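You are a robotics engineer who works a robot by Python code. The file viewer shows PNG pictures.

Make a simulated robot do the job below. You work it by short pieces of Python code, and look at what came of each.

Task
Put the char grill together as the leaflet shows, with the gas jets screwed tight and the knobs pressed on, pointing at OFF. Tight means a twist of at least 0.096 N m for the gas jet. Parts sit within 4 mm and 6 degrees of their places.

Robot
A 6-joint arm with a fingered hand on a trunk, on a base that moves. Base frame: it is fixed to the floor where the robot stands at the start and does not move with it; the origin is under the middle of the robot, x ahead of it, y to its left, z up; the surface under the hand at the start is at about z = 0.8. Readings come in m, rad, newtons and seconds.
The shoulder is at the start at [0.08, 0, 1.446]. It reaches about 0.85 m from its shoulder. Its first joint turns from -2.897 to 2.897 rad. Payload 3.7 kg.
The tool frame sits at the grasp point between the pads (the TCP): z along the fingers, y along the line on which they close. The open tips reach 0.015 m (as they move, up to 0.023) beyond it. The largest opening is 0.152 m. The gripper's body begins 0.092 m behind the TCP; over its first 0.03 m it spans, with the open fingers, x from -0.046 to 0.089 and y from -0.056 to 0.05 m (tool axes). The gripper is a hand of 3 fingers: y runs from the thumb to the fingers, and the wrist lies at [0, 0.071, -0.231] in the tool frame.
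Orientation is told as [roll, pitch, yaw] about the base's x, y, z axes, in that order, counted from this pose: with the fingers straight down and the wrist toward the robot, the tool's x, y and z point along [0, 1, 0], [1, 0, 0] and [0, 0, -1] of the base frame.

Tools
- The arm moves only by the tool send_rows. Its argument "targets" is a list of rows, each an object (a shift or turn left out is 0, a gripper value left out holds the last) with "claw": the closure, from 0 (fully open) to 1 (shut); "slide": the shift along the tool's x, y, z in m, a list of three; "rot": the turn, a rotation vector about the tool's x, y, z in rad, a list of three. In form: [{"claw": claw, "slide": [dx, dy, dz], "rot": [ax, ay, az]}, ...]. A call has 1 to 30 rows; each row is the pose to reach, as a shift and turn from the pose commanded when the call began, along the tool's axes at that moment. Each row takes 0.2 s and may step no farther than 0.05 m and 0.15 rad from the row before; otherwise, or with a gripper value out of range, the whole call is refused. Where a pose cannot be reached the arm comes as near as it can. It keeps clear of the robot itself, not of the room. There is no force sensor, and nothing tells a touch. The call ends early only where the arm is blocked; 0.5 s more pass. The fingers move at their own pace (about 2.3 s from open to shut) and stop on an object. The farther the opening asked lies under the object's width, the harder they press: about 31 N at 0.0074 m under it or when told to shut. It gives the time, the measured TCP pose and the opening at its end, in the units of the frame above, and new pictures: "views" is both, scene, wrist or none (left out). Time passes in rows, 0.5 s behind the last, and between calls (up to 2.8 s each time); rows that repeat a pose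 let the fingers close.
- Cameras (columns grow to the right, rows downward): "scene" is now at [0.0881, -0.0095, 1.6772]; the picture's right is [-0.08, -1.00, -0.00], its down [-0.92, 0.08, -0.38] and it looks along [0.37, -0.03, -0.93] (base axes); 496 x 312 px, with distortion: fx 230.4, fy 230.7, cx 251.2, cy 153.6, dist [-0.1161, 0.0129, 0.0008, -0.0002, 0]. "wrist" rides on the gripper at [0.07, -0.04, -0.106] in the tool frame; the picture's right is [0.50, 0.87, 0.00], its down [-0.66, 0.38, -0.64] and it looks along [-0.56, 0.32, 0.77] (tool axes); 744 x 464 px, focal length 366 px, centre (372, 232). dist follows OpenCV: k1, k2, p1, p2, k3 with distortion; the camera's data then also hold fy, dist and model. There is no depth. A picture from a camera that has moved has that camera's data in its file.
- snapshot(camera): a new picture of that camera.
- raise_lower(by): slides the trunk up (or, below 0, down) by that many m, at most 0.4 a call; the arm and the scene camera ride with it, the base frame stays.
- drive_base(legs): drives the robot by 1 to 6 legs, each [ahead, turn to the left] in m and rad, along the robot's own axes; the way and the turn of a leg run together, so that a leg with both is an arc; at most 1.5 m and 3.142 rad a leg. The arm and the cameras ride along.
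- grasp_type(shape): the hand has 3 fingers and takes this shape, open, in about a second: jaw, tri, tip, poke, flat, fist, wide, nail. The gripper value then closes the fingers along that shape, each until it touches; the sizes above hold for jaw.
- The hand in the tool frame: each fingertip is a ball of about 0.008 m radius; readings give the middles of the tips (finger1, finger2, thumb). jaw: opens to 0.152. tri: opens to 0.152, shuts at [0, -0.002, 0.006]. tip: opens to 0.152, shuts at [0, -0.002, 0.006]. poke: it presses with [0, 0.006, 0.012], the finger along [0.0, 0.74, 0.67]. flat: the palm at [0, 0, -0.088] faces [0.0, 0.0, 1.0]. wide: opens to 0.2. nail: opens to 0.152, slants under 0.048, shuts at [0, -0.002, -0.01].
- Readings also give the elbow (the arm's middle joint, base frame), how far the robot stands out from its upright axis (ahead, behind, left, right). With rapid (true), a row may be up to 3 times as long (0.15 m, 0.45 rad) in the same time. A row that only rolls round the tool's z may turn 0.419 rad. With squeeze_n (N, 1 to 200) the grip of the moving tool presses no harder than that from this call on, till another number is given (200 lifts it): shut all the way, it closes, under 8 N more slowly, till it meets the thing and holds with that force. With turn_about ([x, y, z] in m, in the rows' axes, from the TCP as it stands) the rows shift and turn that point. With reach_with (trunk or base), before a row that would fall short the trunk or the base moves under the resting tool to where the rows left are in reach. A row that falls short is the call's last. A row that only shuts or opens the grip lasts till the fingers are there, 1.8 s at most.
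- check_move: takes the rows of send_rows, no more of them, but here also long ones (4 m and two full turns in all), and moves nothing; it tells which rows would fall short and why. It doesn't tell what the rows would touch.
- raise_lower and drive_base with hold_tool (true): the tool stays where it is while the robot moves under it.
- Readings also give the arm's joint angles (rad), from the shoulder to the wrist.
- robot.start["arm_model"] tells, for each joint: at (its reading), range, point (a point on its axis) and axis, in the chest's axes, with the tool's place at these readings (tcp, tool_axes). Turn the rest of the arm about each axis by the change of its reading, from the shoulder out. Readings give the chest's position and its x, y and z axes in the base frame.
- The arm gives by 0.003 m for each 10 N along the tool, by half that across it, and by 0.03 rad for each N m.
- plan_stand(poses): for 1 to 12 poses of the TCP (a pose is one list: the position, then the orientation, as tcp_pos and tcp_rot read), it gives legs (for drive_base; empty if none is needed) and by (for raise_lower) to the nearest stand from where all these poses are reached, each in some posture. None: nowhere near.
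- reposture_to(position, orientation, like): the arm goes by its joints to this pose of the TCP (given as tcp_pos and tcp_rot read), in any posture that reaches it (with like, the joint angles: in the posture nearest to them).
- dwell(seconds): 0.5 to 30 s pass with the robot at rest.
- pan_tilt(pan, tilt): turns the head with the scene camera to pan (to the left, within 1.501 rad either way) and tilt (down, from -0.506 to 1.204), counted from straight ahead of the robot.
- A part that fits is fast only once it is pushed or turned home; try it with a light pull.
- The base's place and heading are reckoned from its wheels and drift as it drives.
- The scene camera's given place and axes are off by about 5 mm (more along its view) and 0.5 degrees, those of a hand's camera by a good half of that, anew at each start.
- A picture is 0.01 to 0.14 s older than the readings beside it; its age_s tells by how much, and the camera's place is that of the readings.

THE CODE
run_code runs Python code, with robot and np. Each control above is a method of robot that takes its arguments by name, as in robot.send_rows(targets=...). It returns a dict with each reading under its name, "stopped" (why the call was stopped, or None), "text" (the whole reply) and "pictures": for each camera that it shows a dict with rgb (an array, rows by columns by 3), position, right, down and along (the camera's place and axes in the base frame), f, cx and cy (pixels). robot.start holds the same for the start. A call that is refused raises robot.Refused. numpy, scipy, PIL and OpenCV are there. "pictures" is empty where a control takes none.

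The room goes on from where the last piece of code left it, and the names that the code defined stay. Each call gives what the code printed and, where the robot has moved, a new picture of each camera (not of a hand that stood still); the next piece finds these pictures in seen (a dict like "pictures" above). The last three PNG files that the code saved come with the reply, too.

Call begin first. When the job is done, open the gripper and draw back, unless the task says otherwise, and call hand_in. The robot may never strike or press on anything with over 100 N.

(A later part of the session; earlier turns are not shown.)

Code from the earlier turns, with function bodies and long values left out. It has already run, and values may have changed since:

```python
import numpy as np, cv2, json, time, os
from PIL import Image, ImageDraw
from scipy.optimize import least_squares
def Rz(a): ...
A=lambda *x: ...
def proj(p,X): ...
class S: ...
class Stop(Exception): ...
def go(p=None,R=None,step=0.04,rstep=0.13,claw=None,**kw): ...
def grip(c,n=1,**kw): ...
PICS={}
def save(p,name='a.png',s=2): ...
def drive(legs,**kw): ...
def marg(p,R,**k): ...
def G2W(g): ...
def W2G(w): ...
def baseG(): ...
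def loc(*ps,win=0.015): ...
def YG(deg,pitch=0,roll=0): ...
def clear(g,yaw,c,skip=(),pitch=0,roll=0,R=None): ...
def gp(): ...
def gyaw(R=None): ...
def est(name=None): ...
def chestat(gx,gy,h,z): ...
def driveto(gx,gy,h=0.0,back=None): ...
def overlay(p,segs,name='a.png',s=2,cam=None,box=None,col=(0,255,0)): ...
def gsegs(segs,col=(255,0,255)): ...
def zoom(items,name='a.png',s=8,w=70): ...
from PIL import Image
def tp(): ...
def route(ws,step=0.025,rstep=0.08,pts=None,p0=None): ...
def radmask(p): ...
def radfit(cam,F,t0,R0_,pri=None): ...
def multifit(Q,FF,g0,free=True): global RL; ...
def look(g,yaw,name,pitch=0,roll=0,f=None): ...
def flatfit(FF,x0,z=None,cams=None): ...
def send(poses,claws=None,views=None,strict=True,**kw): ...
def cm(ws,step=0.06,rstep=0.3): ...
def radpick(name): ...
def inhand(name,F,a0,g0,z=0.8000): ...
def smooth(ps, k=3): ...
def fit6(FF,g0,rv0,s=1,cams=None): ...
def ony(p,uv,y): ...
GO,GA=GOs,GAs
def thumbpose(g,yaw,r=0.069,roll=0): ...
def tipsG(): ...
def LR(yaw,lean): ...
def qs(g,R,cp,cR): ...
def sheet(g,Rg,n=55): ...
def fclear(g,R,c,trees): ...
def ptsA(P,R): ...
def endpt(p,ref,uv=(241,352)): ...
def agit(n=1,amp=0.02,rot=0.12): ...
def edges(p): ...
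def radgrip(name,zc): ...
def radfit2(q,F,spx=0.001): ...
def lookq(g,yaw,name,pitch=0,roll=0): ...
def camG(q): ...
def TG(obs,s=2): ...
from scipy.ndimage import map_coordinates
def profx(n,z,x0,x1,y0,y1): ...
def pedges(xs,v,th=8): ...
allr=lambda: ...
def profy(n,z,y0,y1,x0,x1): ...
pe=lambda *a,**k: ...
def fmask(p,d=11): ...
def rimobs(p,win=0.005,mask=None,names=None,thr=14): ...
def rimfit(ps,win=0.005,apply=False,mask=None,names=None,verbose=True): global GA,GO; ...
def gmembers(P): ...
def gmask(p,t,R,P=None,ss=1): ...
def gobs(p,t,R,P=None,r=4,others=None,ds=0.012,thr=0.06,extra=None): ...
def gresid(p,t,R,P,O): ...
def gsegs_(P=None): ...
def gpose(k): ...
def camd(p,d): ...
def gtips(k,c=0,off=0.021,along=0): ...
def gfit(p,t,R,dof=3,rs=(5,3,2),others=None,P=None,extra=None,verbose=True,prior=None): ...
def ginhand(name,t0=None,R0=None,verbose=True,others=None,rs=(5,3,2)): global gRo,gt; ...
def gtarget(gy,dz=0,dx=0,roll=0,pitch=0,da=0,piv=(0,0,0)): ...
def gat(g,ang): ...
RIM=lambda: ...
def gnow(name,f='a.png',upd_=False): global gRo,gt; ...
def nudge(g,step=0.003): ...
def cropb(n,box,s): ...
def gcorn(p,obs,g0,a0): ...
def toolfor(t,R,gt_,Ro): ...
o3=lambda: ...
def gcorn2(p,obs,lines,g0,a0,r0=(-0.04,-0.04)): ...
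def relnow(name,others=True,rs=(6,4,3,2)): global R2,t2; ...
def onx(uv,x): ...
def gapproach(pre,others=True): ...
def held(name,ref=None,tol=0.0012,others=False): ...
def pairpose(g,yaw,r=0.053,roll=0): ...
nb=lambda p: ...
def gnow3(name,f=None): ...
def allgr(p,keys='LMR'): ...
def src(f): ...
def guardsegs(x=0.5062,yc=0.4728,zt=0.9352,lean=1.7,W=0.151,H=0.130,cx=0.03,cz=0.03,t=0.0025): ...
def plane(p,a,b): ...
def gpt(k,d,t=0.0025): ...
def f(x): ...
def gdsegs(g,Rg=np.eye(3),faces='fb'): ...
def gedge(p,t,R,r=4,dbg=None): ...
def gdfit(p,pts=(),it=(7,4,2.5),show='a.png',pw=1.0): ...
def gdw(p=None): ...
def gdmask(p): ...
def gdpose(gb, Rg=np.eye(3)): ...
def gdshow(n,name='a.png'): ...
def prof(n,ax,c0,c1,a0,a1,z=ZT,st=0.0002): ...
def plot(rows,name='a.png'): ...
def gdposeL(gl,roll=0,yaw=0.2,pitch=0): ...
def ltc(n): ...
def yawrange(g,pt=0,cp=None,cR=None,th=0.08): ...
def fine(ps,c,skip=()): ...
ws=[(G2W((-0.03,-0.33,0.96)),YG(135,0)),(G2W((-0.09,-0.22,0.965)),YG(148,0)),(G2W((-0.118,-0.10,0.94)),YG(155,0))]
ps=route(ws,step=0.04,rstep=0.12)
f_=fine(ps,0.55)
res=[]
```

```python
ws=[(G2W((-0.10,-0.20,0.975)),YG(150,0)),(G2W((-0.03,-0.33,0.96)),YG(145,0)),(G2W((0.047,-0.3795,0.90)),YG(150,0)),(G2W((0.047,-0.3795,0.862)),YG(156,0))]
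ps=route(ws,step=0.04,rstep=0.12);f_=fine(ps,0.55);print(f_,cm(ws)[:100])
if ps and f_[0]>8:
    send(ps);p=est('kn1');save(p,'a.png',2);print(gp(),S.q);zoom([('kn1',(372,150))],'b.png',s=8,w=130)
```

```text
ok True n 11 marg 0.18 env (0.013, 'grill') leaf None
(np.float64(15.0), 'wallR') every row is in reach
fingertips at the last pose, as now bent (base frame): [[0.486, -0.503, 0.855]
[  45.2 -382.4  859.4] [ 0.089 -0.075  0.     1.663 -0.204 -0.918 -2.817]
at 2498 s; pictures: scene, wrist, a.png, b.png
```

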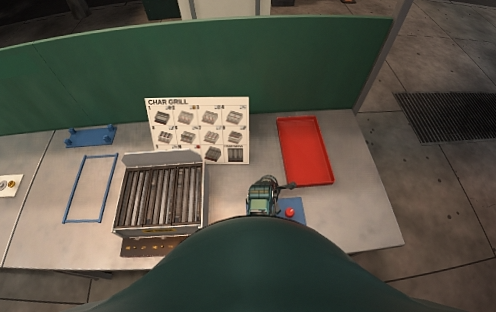

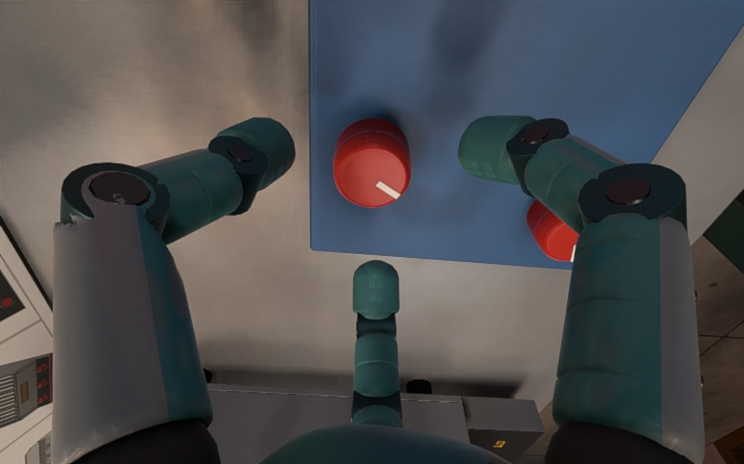

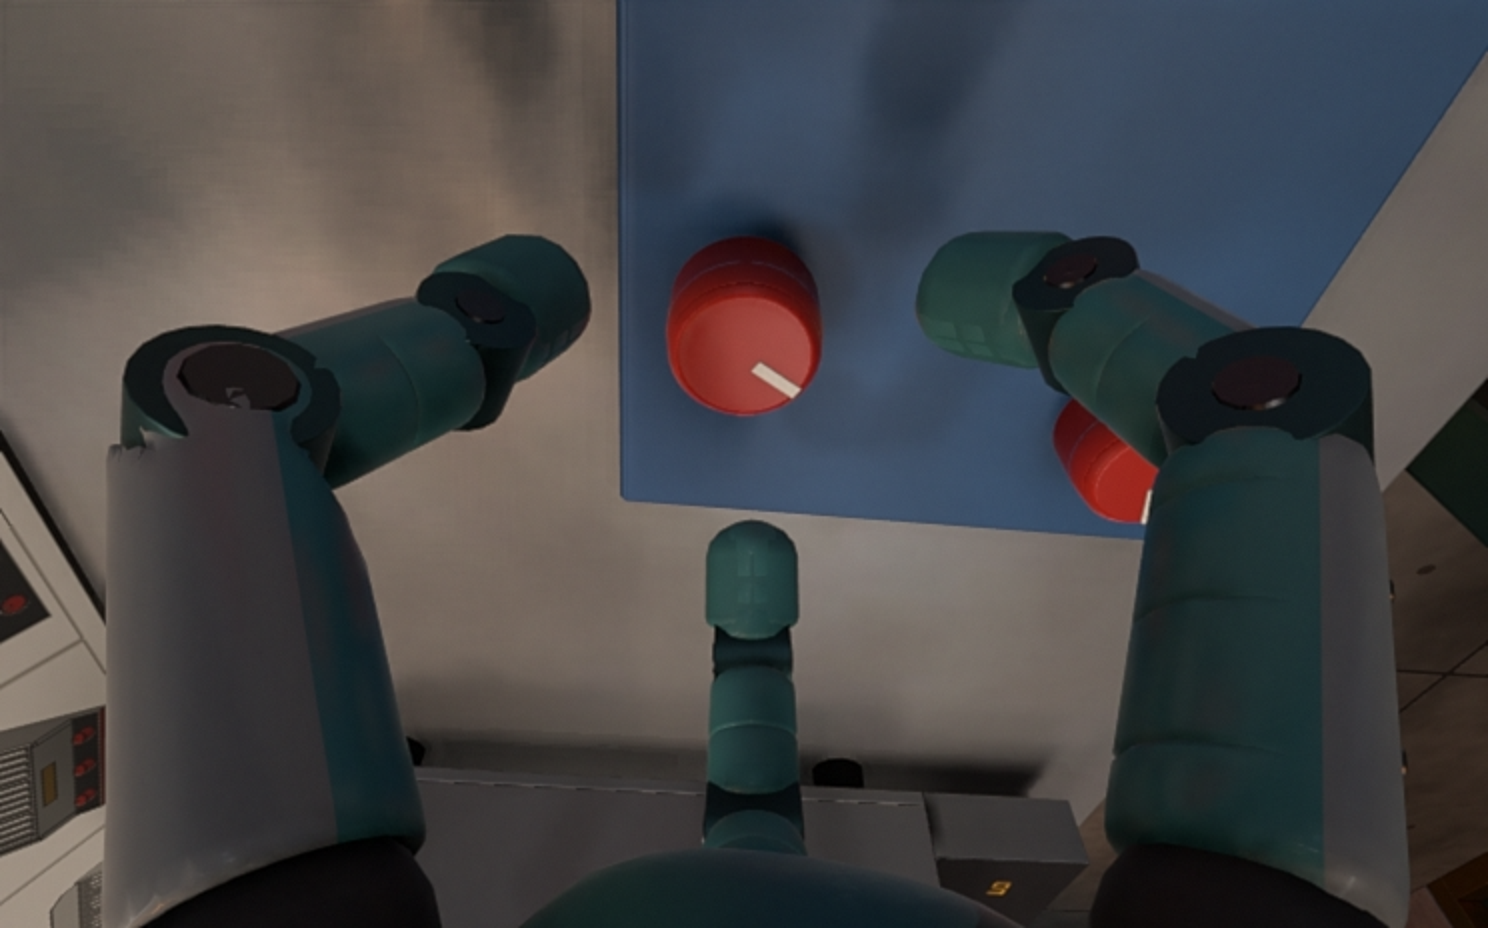

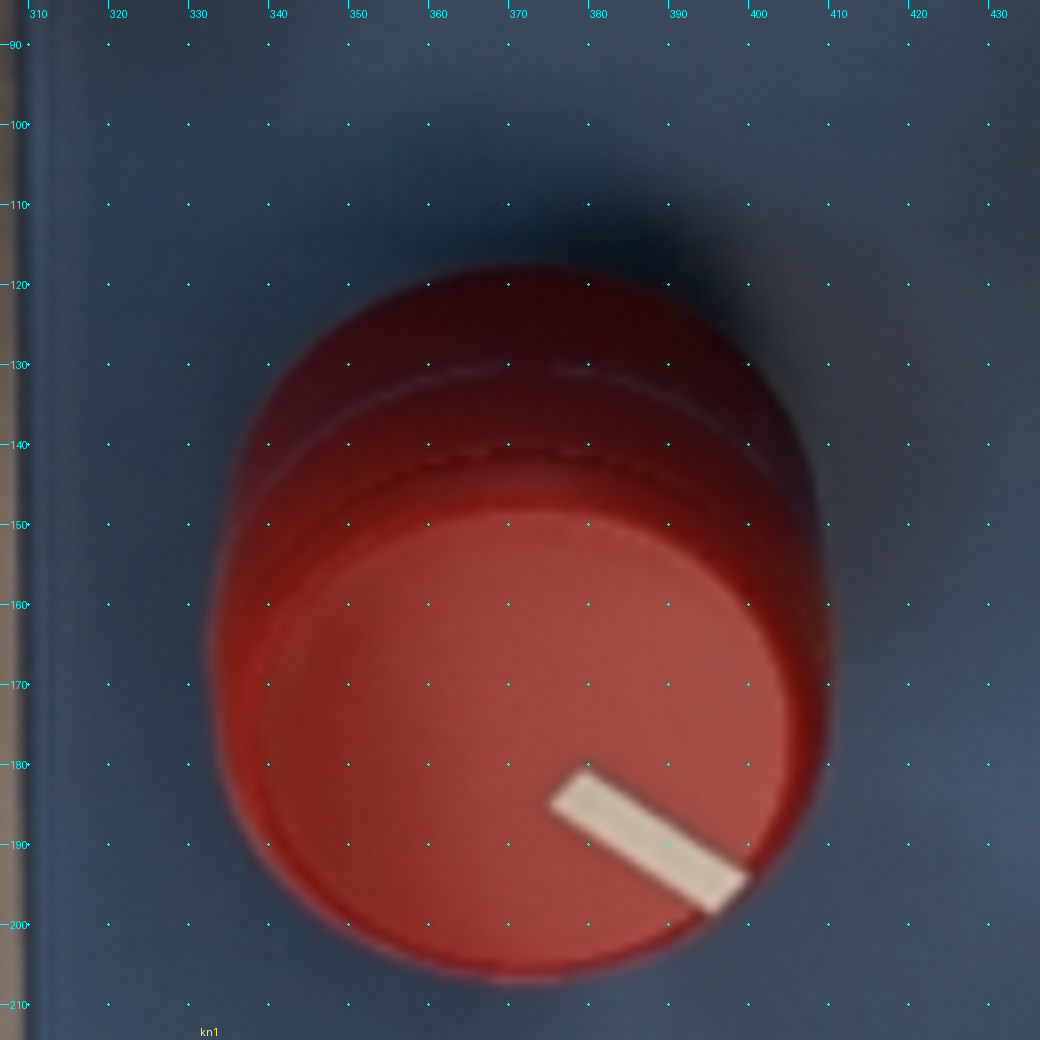

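```python
from scipy.spatial import ConvexHull
KP=[(0.0178,0.0),(0.0178,0.010),(0.0172,0.019),(0.0148,0.0237)]
def kcont(p,u0,rad):
    rgb=cv2.GaussianBlur(p['rgb'].astype(np.float32),(0,0),0.5);s=4
    x0,y0=max(0,int(u0[0]-rad)),max(0,int(u0[1]-rad));sub=cv2.resize(rgb[y0:int(u0[1]+rad),x0:int(u0[0]+rad)],None,fx=s,fy=s,interpolation=cv2.INTER_CUBIC)
    R_,G_,B_=sub[...,0],sub[...,1],sub[...,2]
    red=(R_>1.55*G_+2)&(R_>1.25*B_)
    m=cv2.morphologyEx(red.astype(np.uint8),cv2.MORPH_OPEN,np.ones((5,5)))
    cs,_=cv2.findContours(m,cv2.RETR_EXTERNAL,cv2.CHAIN_APPROX_NONE);c=max(cs,key=cv2.contourArea)[:,0].astype(float)
    uv=(c+.5)/s-.5+A(x0,y0)
    green=cv2.dilate(((rgb[...,1]>rgb[...,0]+6)&(rgb[...,1]>rgb[...,2]-4)).astype(np.uint8),np.ones((7,7)))>0
    white=(rgb[...,1]>95)&(rgb[...,1]>0.72*rgb[...,0])
    hull=np.zeros(rgb.shape[:2],np.uint8);cv2.fillConvexPoly(hull,cv2.convexHull(uv.round().astype(np.int32)),1);hull=cv2.erode(hull,np.ones((3,3)))>0
    n,lab,stt,_=cv2.connectedComponentsWithStats((white&hull).astype(np.uint8));W=None
    if n>1:
        k=1+np.argmax(stt[1:,4]);W=lab==k
    bad=green|(cv2.dilate(W.astype(np.uint8),np.ones((7,7)))>0 if W is not None else False)
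    uv=uv[::6];uv=uv[~bad[uv[:,1].round().astype(int),uv[:,0].round().astype(int)]]
    return uv,W
def ksil(cam,b,Rk,kp=None):
    a=np.linspace(0,2*np.pi,90,endpoint=False)
    X=np.vstack([b+np.c_[r*np.cos(a),r*np.sin(a),np.full(90,z)]@Rk.T for r,z in (kp or KP)])
    return ConvexHull(proj(cam,X)).equations
def kres(cam,uv,b,Rk,kp=None):
    E=ksil(cam,b,Rk,kp);return (uv@E[:,:2].T+E[:,2]).max(1)
def kptr(cam,p,W,b,Rk):
    # pointer direction on the top plane, in Rk axes
    H=KP[-1][1];g=np.arange(-0.018,0.018,0.0002);xx,yy=np.meshgrid(g,g);X=b+np.c_[xx.ravel(),yy.ravel(),np.full(xx.size,H)]@Rk.T
    uv=proj(cam,X);v=map_coordinates(p['rgb'][...,1].astype(float),[uv[:,1],uv[:,0]],order=1);m=map_coordinates(cv2.dilate(W.astype(np.uint8),np.ones((3,3))).astype(float),[uv[:,1],uv[:,0]],order=1)>0.5
    hi=np.percentile(v[m],90);lo=np.percentile(v[m],5);sel=m&(v>(hi+lo)/2);P=np.c_[xx.ravel(),yy.ravel()][sel];c=P.mean(0);w,V=np.linalg.eigh(np.cov((P-c).T));d=V[:,1]*np.sign(V[:,1]@c)
    return np.degrees(np.arctan2(d[1],d[0])),np.degrees(np.arctan2(c[1],c[0])),np.linalg.norm(c)*1000
def kfit(p,g,zb=0.8083,freez=False,show=None):
    b0=G2W((g[0],g[1],zb));u0=proj(p,b0+A(0,0,0.012));rad=p['f']*0.036/((b0-p['position'])@p['along'])
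    uv,W=kcont(p,u0,rad);Rk=Rz(GA)
    s=least_squares(lambda x:np.r_[kres(p,uv,b0+x,Rk),x[2]/(0.02 if freez else 1e-5)],np.zeros(3),x_scale=0.001,loss='soft_l1',f_scale=0.4);b=b0+s.x
    ang=kptr(p,p,W,b,Rk) if W is not None else None
    print('knob',(W2G(b)*1000).round(1),'ptr',None if ang is None else np.round(ang,1),'n',len(uv),'mad',np.median(np.abs(s.fun)).round(2),'mean',s.fun.mean().round(2))
    if show: kshow(p,p,b,Rk,uv,show)
    return W2G(b),ang
def kshow(p,cam,b,Rk,uv,name,s=7):
    u0=proj(cam,b+Rk[:,2]*0.012);w=80;x0,y0=int(max(0,u0[0]-w)),int(max(0,u0[1]-w))
    I=Image.fromarray(np.clip((p['rgb']/255.)**0.75*255,0,255).astype(np.uint8)).crop((x0,y0,x0+2*w,y0+2*w)).resize((2*w*s,2*w*s),Image.BICUBIC);d=ImageDraw.Draw(I);a=np.linspace(0,2*np.pi,90)
    for r,z in KP:
        for u,v in (proj(cam,b+np.c_[r*np.cos(a),r*np.sin(a),np.full(90,z)]@Rk.T)-A(x0,y0)+.5)*s: d.ellipse([u-1,v-1,u+1,v+1],fill=(0,255,255))
    for u,v in (uv-A(x0,y0)+.5)*s: d.ellipse([u-1,v-1,u+1,v+1],fill=(255,255,0))
    I.save(name)
kfit(PICS['kn0'],(0.047,-0.3795));kfit(PICS['kn0'],(0.047,-0.3795),freez=True);kfit(PICS['kn1'],(0.047,-0.3795),freez=True);k1,a1=kfit(PICS['kn1'],(0.047,-0.3795),show='a.png')
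```

```text
knob [  46.  -377.1  808.3] ptr [149.3 151.3   9. ] n 119 mad 0.28 mean -0.09
knob [  46.2 -376.8  807.7] ptr [149.3 151.    9. ] n 119 mad 0.27 mean 0.0
knob [  45.9 -378.   808.1] ptr [148.5 150.7   8.8] n 159 mad 0.27 mean 0.02
knob [  45.9 -378.1  808.3] ptr [148.5 150.8   8.7] n 159 mad 0.29 mean -0.02
at 2498 s; pictures: a.png
```

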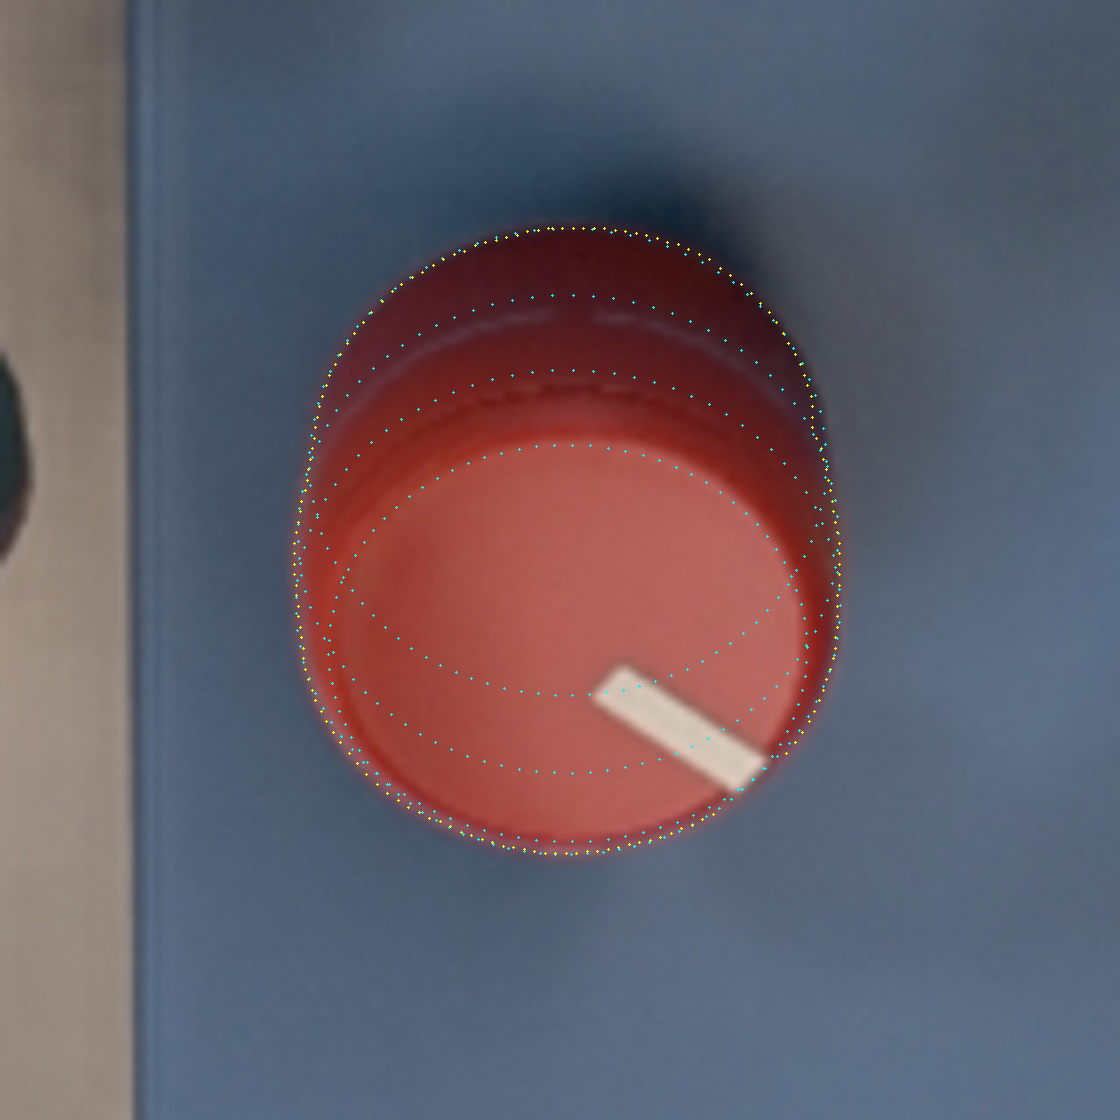

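```python
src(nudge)
KP=[(0.0178,0.0),(0.0178,0.0128),(0.0171,0.0200),(0.0146,0.0236)]
k1,a1=kfit(PICS['kn1'],(0.047,-0.3795))
grip(0.66)
def kdown(k,z=0.8275,R=None):
    off=W2G(S.pc)-gp()/1000
    go(G2W(A(k[0],k[1],z+0.008)+off),R if R is not None else S.Rc,step=0.008,rstep=0.03)
    off=W2G(S.pc)-gp()/1000
    go(G2W(A(k[0],k[1],z)+off),S.Rc,step=0.003,rstep=0.03);print('at',gp(),'want',(A(k[0],k[1],z)*1000).round(1))
kdown(k1);grip(1.0,3,squeeze_n=15);print(tp(),gp());p=est('kn2');kfit(p,k1,show='a.png')
go(S.pc+A(0,0,0.008),S.Rc,step=0.003);p=est('kn3');print(gp(),tp());kfit(p,k1,zb=0.816,freez=True);save(p,'b.png',2)
```

```text
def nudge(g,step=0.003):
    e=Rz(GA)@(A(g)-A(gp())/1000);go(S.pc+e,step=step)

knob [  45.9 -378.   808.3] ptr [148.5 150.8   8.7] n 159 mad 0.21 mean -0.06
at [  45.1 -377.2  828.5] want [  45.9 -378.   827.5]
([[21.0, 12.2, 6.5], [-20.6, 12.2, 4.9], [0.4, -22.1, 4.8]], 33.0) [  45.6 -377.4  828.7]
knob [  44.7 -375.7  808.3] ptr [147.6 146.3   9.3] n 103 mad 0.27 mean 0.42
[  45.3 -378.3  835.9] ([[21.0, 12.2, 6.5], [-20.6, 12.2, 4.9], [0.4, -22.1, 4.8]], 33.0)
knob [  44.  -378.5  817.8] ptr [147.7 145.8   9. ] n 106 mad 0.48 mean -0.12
at 2504 s; pictures: scene, wrist, a.png, b.png
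```

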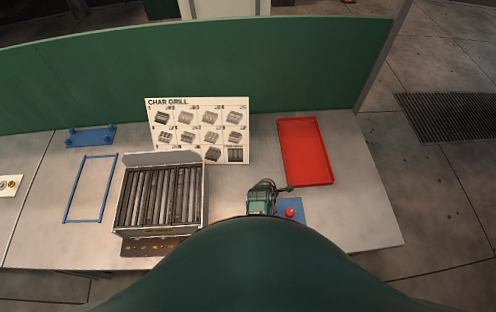

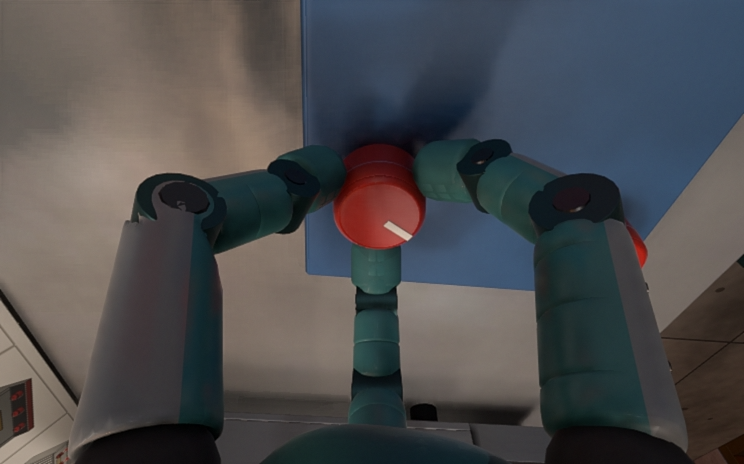

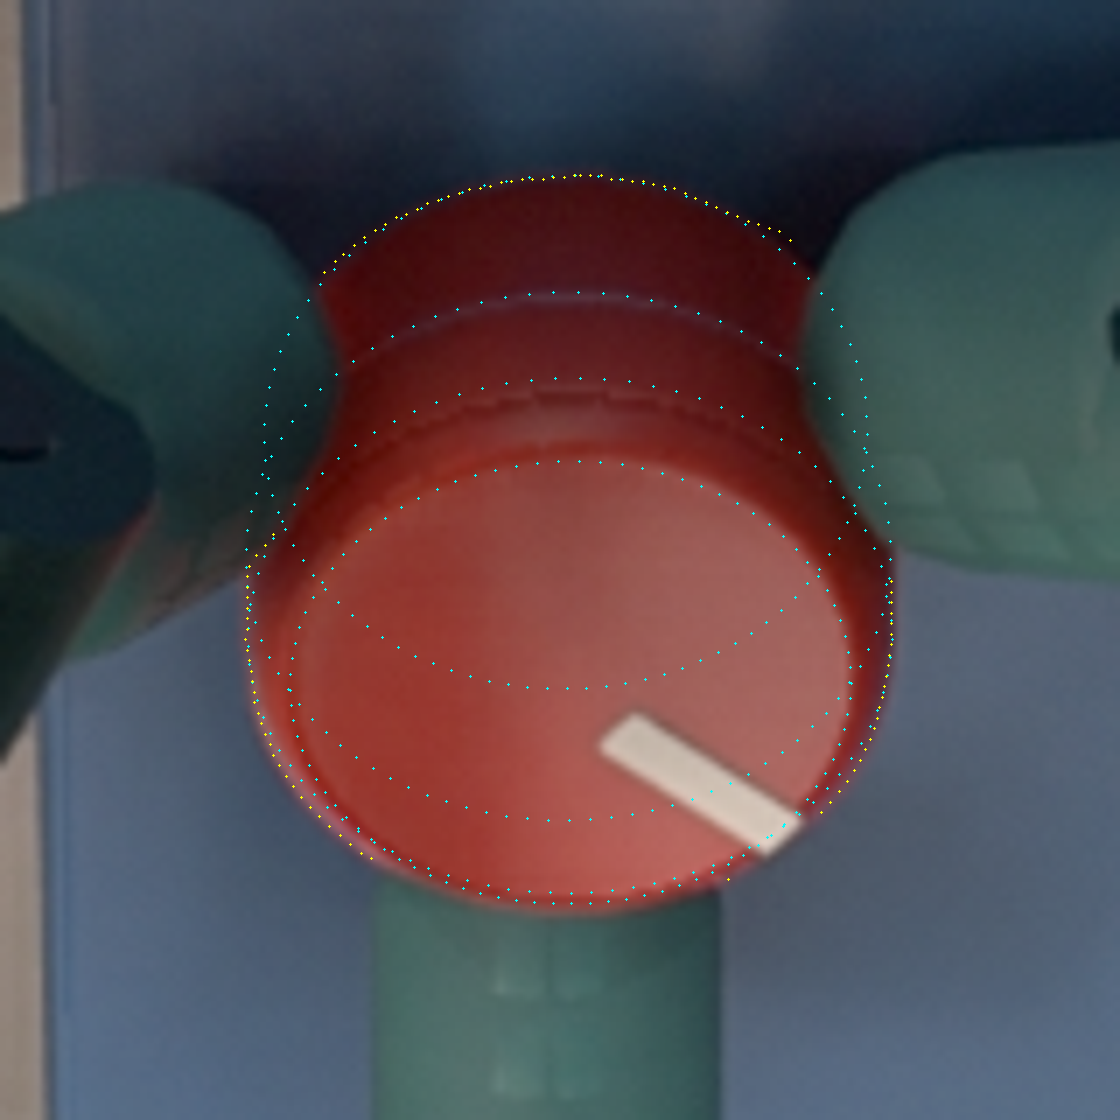

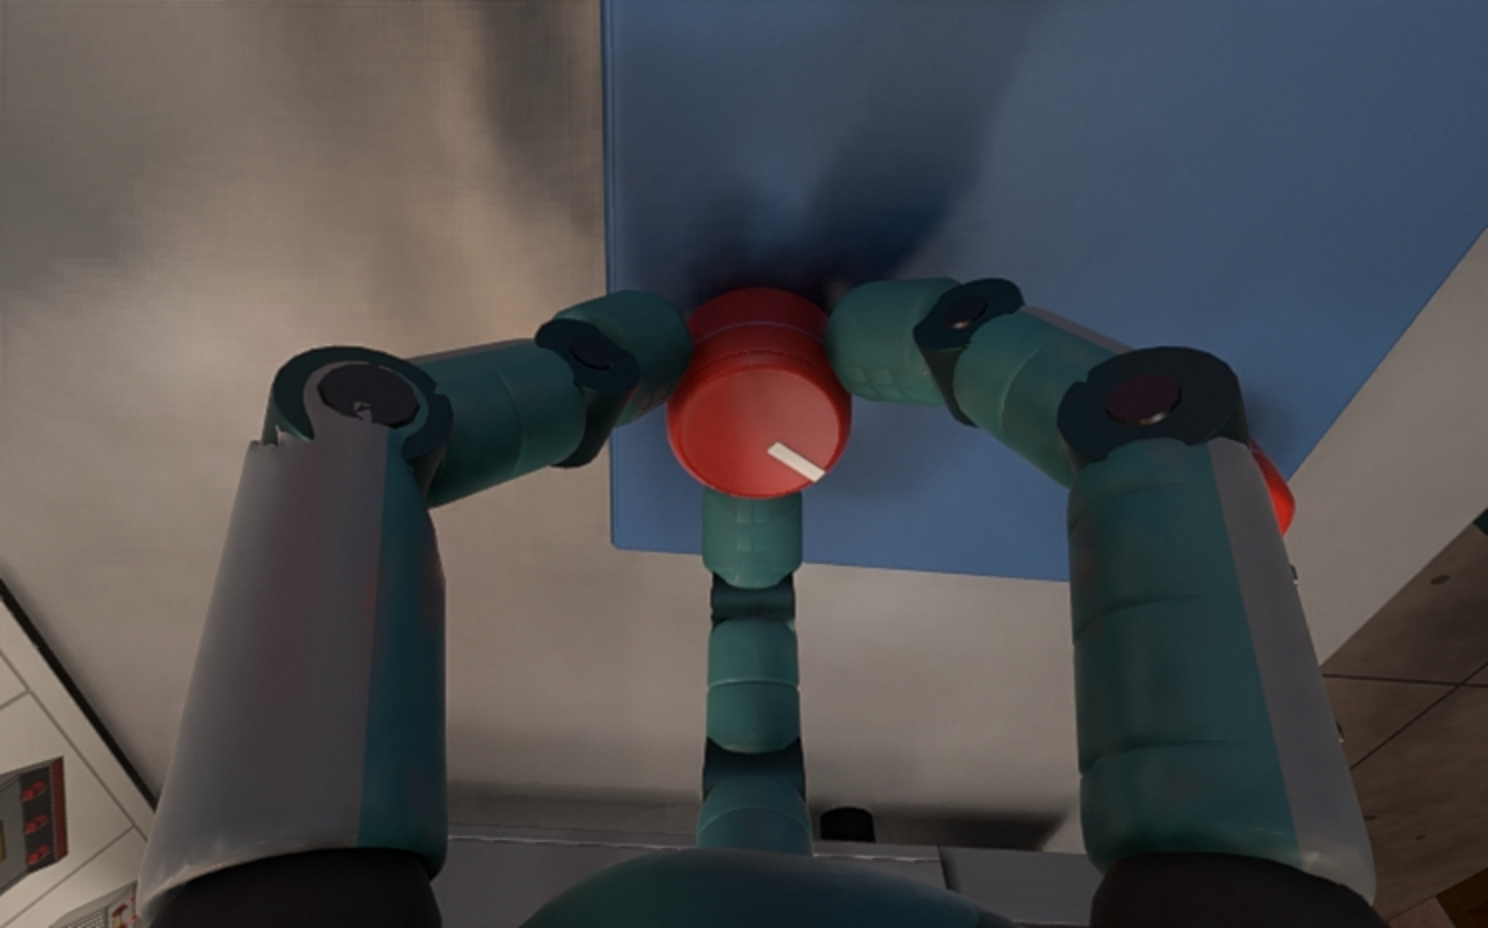

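```python
def kturn(k,y1):
    ws=[(G2W((k[0],k[1],0.8375)),YG(y1))]
    ps=route(ws,step=0.01,rstep=0.1)
    if ps is None: raise Stop('no route')
    send(ps);print(gp(),gyaw(),tp()[1])
    off=W2G(S.pc)-gp()/1000
    go(G2W(A(k[0],k[1],0.8283)+off),S.Rc,step=0.002);print('down',gp())
    grip(0.75,1);grip(0.66,1)
    go(G2W((k[0],k[1],0.865)),S.Rc,step=0.012)
kturn(k1,52)
ps=route([(G2W((k1[0],k1[1],0.865)),YG(145))],rstep=0.12)
if ps: send(ps)
p=est('kn4');k1,a1=kfit(p,k1,show='a.png')
```

```text
ok True n 19 marg 0.18 env (-0.011, 'mat') leaf None
[  46.2 -379.4  835.8] 51.96480108956961 33.0
down [  44.9 -378.4  829.4]
ok True n 14 marg 0.14 env (0.017, 'mat') leaf None
knob [  44.9 -376.6  808.3] ptr [43.6 42.4  8.5] n 155 mad 0.17 mean 0.01
at 2516 s; pictures: scene, wrist, a.png
```

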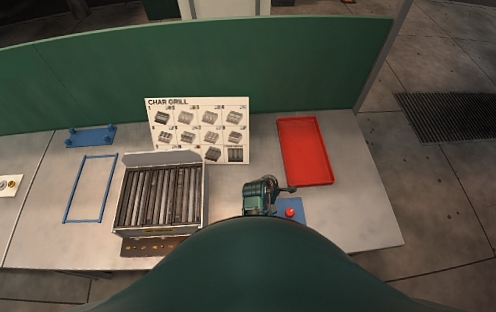

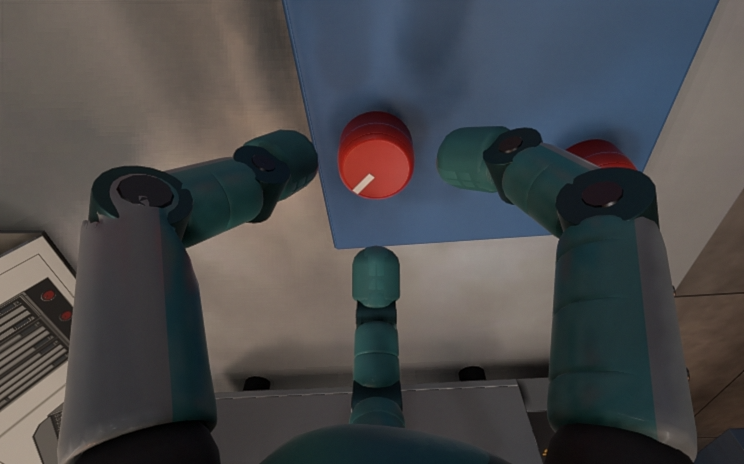

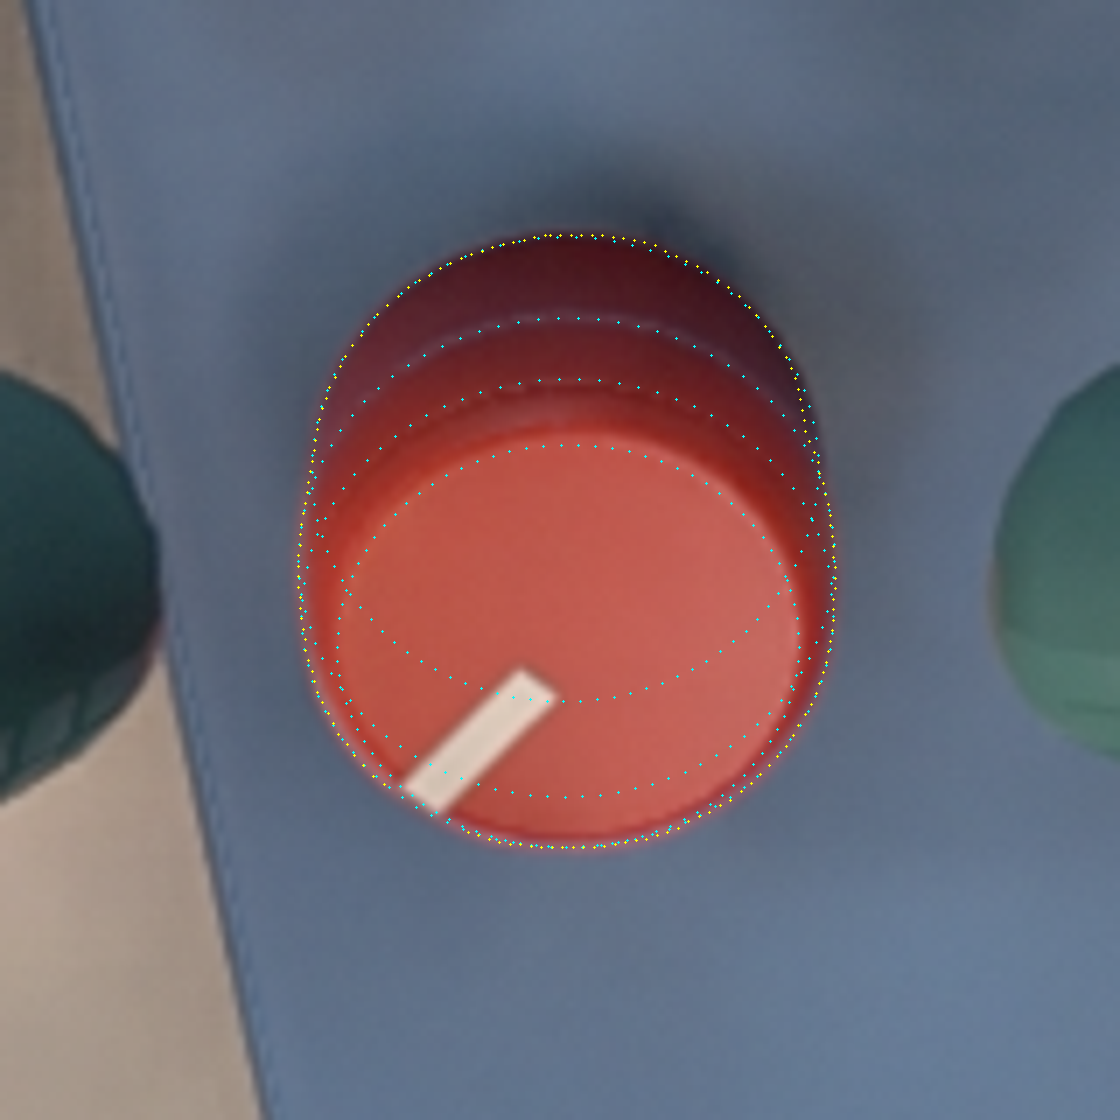

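```python
def kpick(k,sq=15):
    kdown(k);grip(1.0,3,squeeze_n=sq);print(tp());assert 29<tp()[1]<37
    go(S.pc+A(0,0,0.008),S.Rc,step=0.003)
kpick(k1);kturn(k1,90);p=est('kn5');k1,a1=kfit(p,k1)
k2=A(-0.0605,-0.355,0.8083)
ws=[(G2W((k1[0],k1[1],0.875)),YG(100)),(G2W((k2[0],k2[1],0.875)),YG(150)),(G2W((k2[0],k2[1],0.865)),YG(155))]
ps=route(ws,step=0.025,rstep=0.12);print(fine(ps,0.66),cm(ws+[(G2W((k2[0],k2[1],0.828)),YG(155)),(G2W((k2[0],k2[1],0.836)),YG(90))])[:200])
if ps: send(ps)
p=est('kn6');k2,a2=kfit(p,k2,show='a.png')
```

```text
at [  45.4 -377.   826.3] want [  44.9 -376.6  827.5]
([[20.3, 11.3, 5.1], [-19.6, 11.8, 4.7], [-0.4, -23.1, 5.3]], 33.1)
ok True n 10 marg 0.51 env (-0.012, 'mat') leaf None
[  44.8 -378.   836.3] 90.00919868625627 33.0
down [  44.8 -376.1  829.5]
knob [  45.9 -377.8  808.3] ptr [-12.4 -14.1   8.7] n 155 mad 0.23 mean -0.29
ok True n 11 marg 0.28 env (0.017, 'mat') leaf None
(np.float64(21.5), 'k2') every row is in reach
fingertips at the last pose, as now bent (base frame): [[0.37, -0.465, 0.829], [0.427, -0.45, 0.829], [0.411, -0.507, 0.829]]
knob [ -59.7 -352.4  808.3] ptr [106.3 107.8   8.5] n 153 mad 0.3 mean -0.31
at 2530 s; pictures: scene, wrist, a.png
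```

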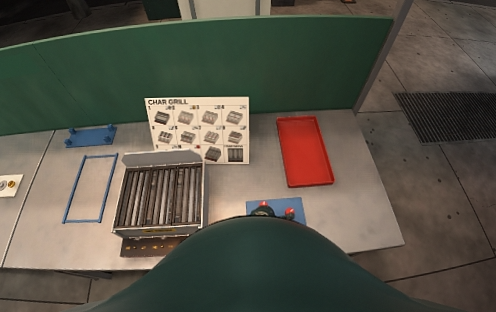

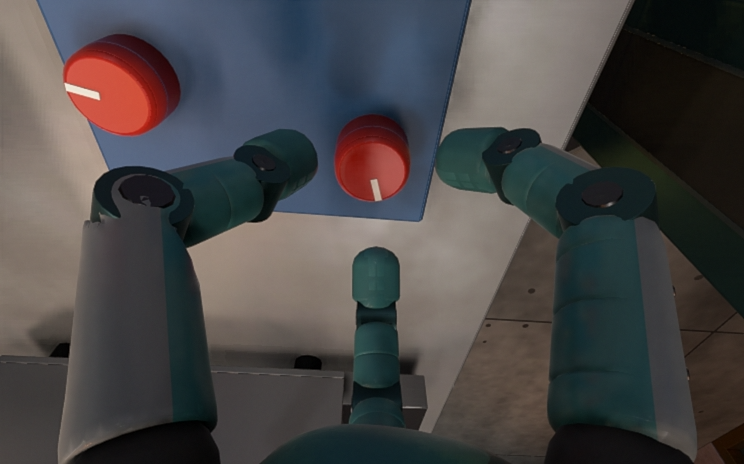

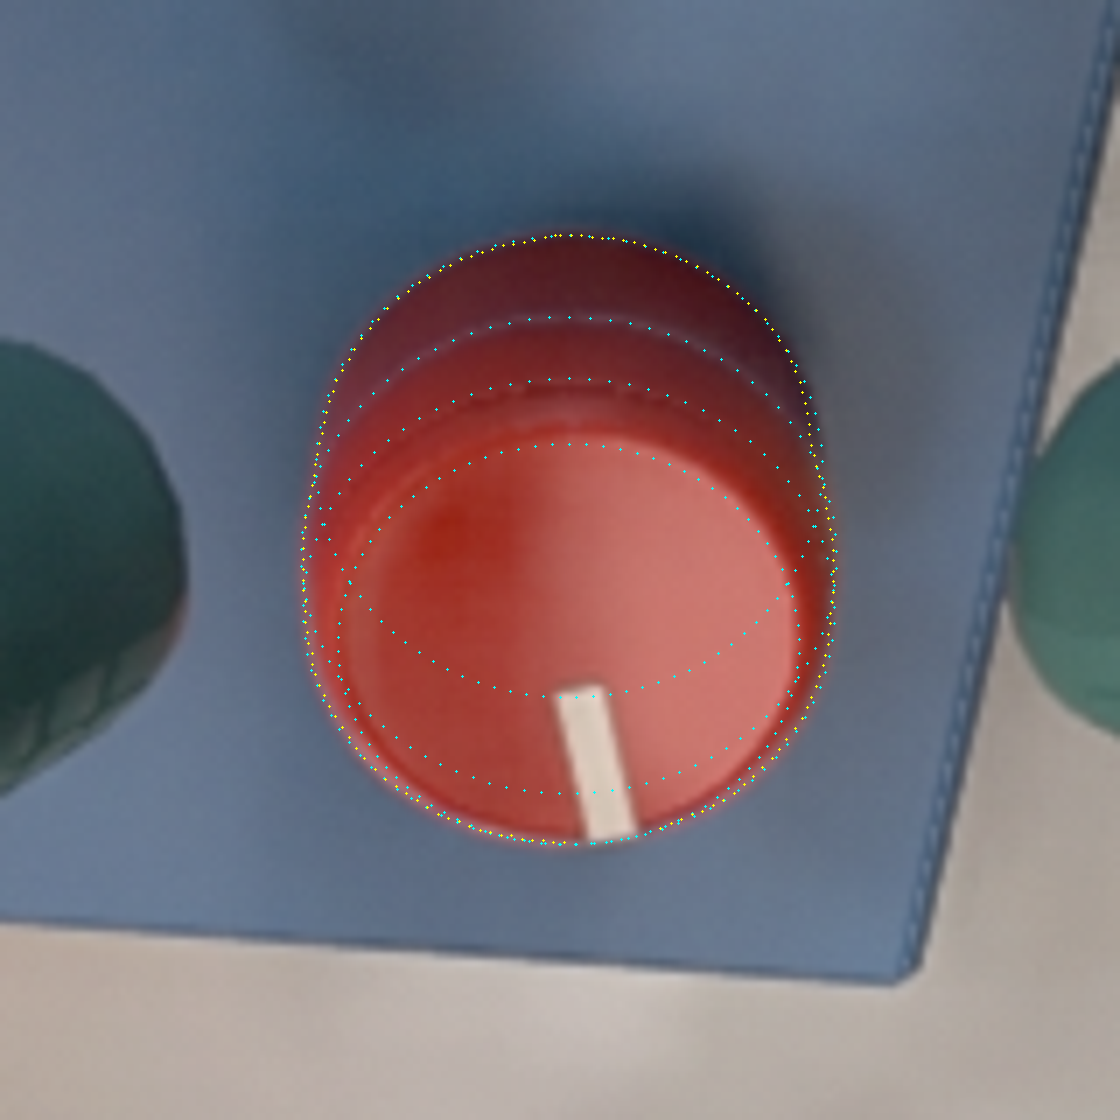

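```python
kpick(k2);kturn(k2,95);p=est('kn7');k2,a2=kfit(p,k2)
ps=route([(G2W((k2[0],k2[1],0.865)),YG(150))],rstep=0.12);send(ps);p=est('kn8');k2,a2=kfit(p,k2)
kpick(k2);kturn(k2,150-(a2[0]+14));p=est('kn9');k2,a2=kfit(p,k2)
k3=A(0.0115,-0.476,0.8083)
ws=[(G2W((k2[0],k2[1],0.875)),YG(92)),(G2W((k3[0],k3[1],0.875)),YG(85)),(G2W((k3[0],k3[1],0.865)),YG(85))]
ps=route(ws,step=0.025,rstep=0.12);print(fine(ps,0.66),cm(ws)[:100])
if ps: send(ps)
p=est('kn10');k3,a3=kfit(p,k3)
```

```text
at [ -60.6 -351.8  826.9] want [ -59.7 -352.4  827.5]
([[21.0, 11.9, 6.2], [-19.3, 11.3, 6.1], [0.2, -23.2, 5.6]], 32.4)
ok True n 11 marg 0.47 env (-0.011, 'mat') leaf None
[ -62.8 -352.7  838.4] 95.05122728340751 32.9
down [ -57.  -354.1  826.5]
knob [ -58.1 -353.2  808.3] ptr [46.3 47.1  8.6] n 155 mad 0.2 mean -0.08
ok True n 8 marg 0.44 env (0.017, 'mat') leaf None
knob [ -58.3 -352.5  808.3] ptr [46.5 45.4  8.4] n 155 mad 0.2 mean 0.14
at [ -58.7 -354.1  828.5] want [ -58.3 -352.5  827.5]
([[20.4, 11.8, 5.9], [-22.0, 12.0, 6.3], [-0.1, -21.8, 5.7]], 31.3)
ok True n 11 marg 0.42 env (-0.01, 'mat') leaf None
[ -57.4 -354.5  836.8] 89.49353667063853 31.4
down [ -59.3 -352.4  828.1]
knob [ -59.  -350.   808.3] ptr [-13.  -13.8   8.7] n 155 mad 0.2 mean -0.14
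ok True n 8 marg 0.33 env (0.017, 'mat') leaf None
(np.float64(21.2), 'k3') every row is in reach
fingertips at the last pose, as now bent (base frame): [[0.471, -0.561, 0.858]
knob [  11.1 -478.   808.3] ptr [-54.8 -56.8   8.7] n 161 mad 0.27 mean -0.37
at 2558 s; pictures: scene, wrist
```

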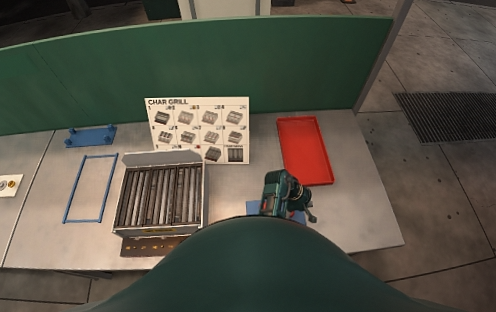

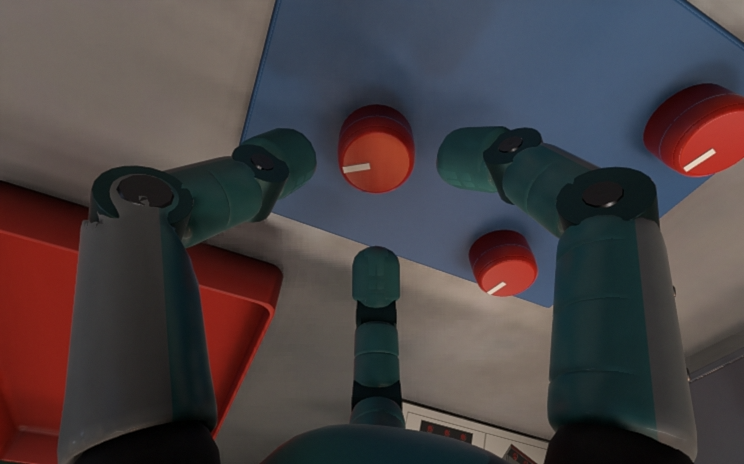

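```python
kpick(k3);k3=A(-0.015,-0.445,0.8083);kturn(k3,126);p=est('kn11');k3,a3=kfit(p,k3)
ws=[(G2W((k3[0],k3[1],0.93)),YG(126)),(G2W((0.0,-0.40,0.99)),YG(130))]
ps=route(ws,step=0.03);send(ps)
for b in ((-0.49,-0.17,-0.4),(-0.49,-0.19,-0.4),(-0.50,-0.16,-0.8),(-0.48,-0.18,-0.8)):
    cp,cR=chestat(*b,1.465)
    m=[min(marg(G2W((-0.0896,y,z)),YG(yw,-6),cp=cp,cR=cR) for z in (0.868,0.915)) for y,yw in ((-0.101,115),(0,120),(0.101,125))]
    k=[min(marg(G2W((x[0],x[1],z)),YG(106,-6),cp=cp,cR=cR) for z in (0.828,0.9)) for x in (k1,k2,k3)]
    print(b,np.round(m,2),np.round(k,2))
print(baseG())
```

```text
at [   9.7 -477.7  828.2] want [  11.1 -478.   827.5]
([[20.6, 11.7, 4.9], [-19.2, 11.1, 6.4], [0.3, -22.7, 6.2]], 32.3)
ok True n 8 marg 0.64 env (-0.011, 'mat') leaf None
[ -15.4 -446.7  837.1] 125.87635666144581 32.5
down [ -15.2 -445.1  827.2]
knob [ -16.  -445.9  808.3] ptr [-14.  -15.9   8.7] n 160 mad 0.24 mean -0.16
ok True n 6 marg 0.38 env (0.039, 'mat') leaf None
(-0.49, -0.17, -0.4) [0.3  0.23 0.27] [0.6  0.75 0.84]
(-0.49, -0.19, -0.4) [0.27 0.22 0.28] [0.65 0.71 0.88]
(-0.5, -0.16, -0.8) [0.32 0.28 0.35] [-9.    0.72  0.76]
(-0.48, -0.18, -0.8) [0.26 0.23 0.32] [0.61 0.68 0.87]
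[-0.3692 -0.3038 -0.074 ]
at 2570 s; pictures: scene, wrist
```

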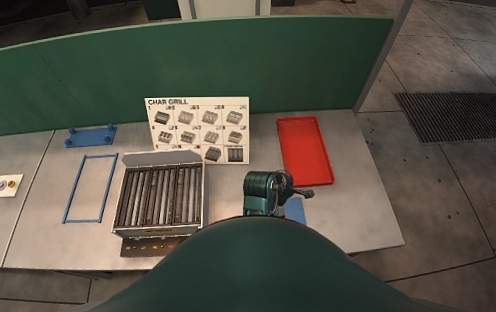

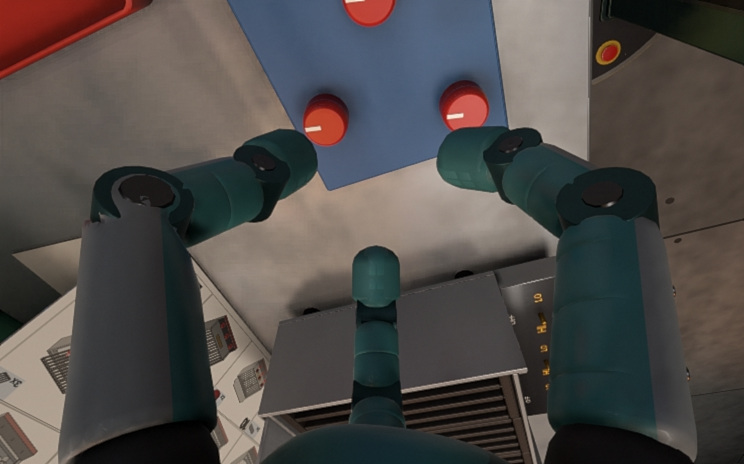

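```python
r=drive([[-0.04,0]]);driveto(-0.487,-0.18,-0.5,back=True);print(gp(),gyaw(),S.q,S.cp)
ws=[(G2W((-0.15,-0.30,0.99)),YG(112)),(G2W((-0.15,-0.05,0.99)),YG(125,-8))]
ps=route(ws,step=0.04,rstep=0.1);print(fine(ps,0.66),cm(ws)[:200])
```

```text
base [ 0.0508 -0.5101  0.187 ] None
base [ 0.0508 -0.5132 -0.762 ] None
base [-0.0471 -0.4063 -0.762 ] None
base [-0.0504 -0.4088 -0.236 ] None
baseG [-0.4827 -0.1781 -0.492 ]
[-188.6 -414.7  989.6] 105.93742539089317 [ 0.075 -0.108  0.     2.201 -0.443 -1.538 -2.529] [-0.0497 -0.4101  1.4635]
ok True n 11 marg 0.01 env (0.081, 'grill') leaf None
(np.float64(84.2), 'wallR') every row is in reach
fingertips at the last pose, as now bent (base frame): [[0.208, -0.211, 0.979], [0.245, -0.167, 0.986], [0.265, -0.222, 0.987]]
at 2579 s; pictures: scene, wrist
```

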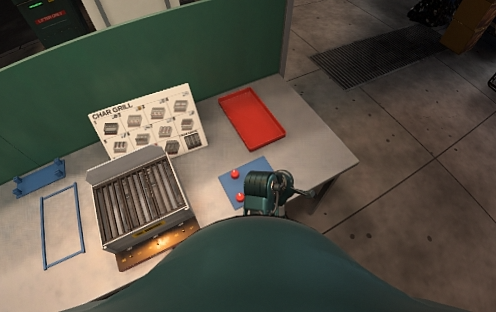

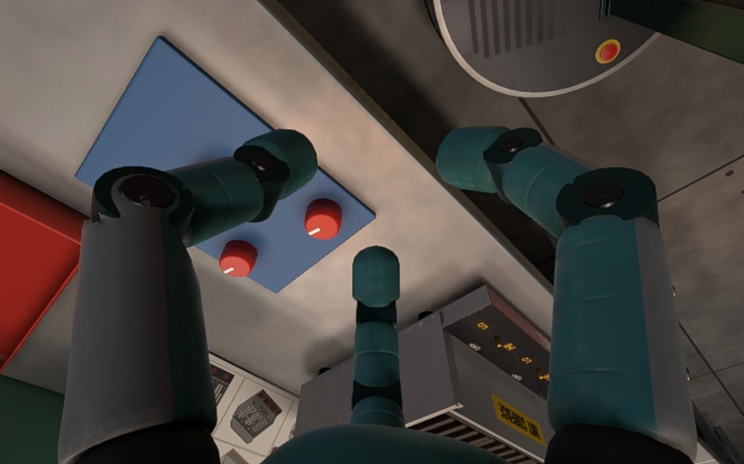

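```python
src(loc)
ws=[(G2W((-0.15,-0.28,0.96)),YG(112,-6)),(G2W((-0.14,-0.07,0.945)),YG(120,-10))]
ps=route(ws,step=0.04,rstep=0.1);print(fine(ps,0.66),cm(ws)[:100])
if ps: send(ps)
p=est('st1')
STEM=[((-0.0896,y,0.8465),(-0.0896,y,0.8587)) for y in (-0.101,0,0.101)]
overlay(p,RIM()+gsegs(STEM,(0,255,255)),'a.png',2)
```

```text
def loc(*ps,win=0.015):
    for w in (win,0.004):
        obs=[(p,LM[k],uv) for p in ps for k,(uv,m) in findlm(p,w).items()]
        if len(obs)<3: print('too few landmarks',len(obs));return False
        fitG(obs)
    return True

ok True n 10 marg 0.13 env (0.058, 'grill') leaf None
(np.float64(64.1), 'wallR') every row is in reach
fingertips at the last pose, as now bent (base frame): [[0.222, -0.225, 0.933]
at 2581 s; pictures: scene, wrist, a.png
```

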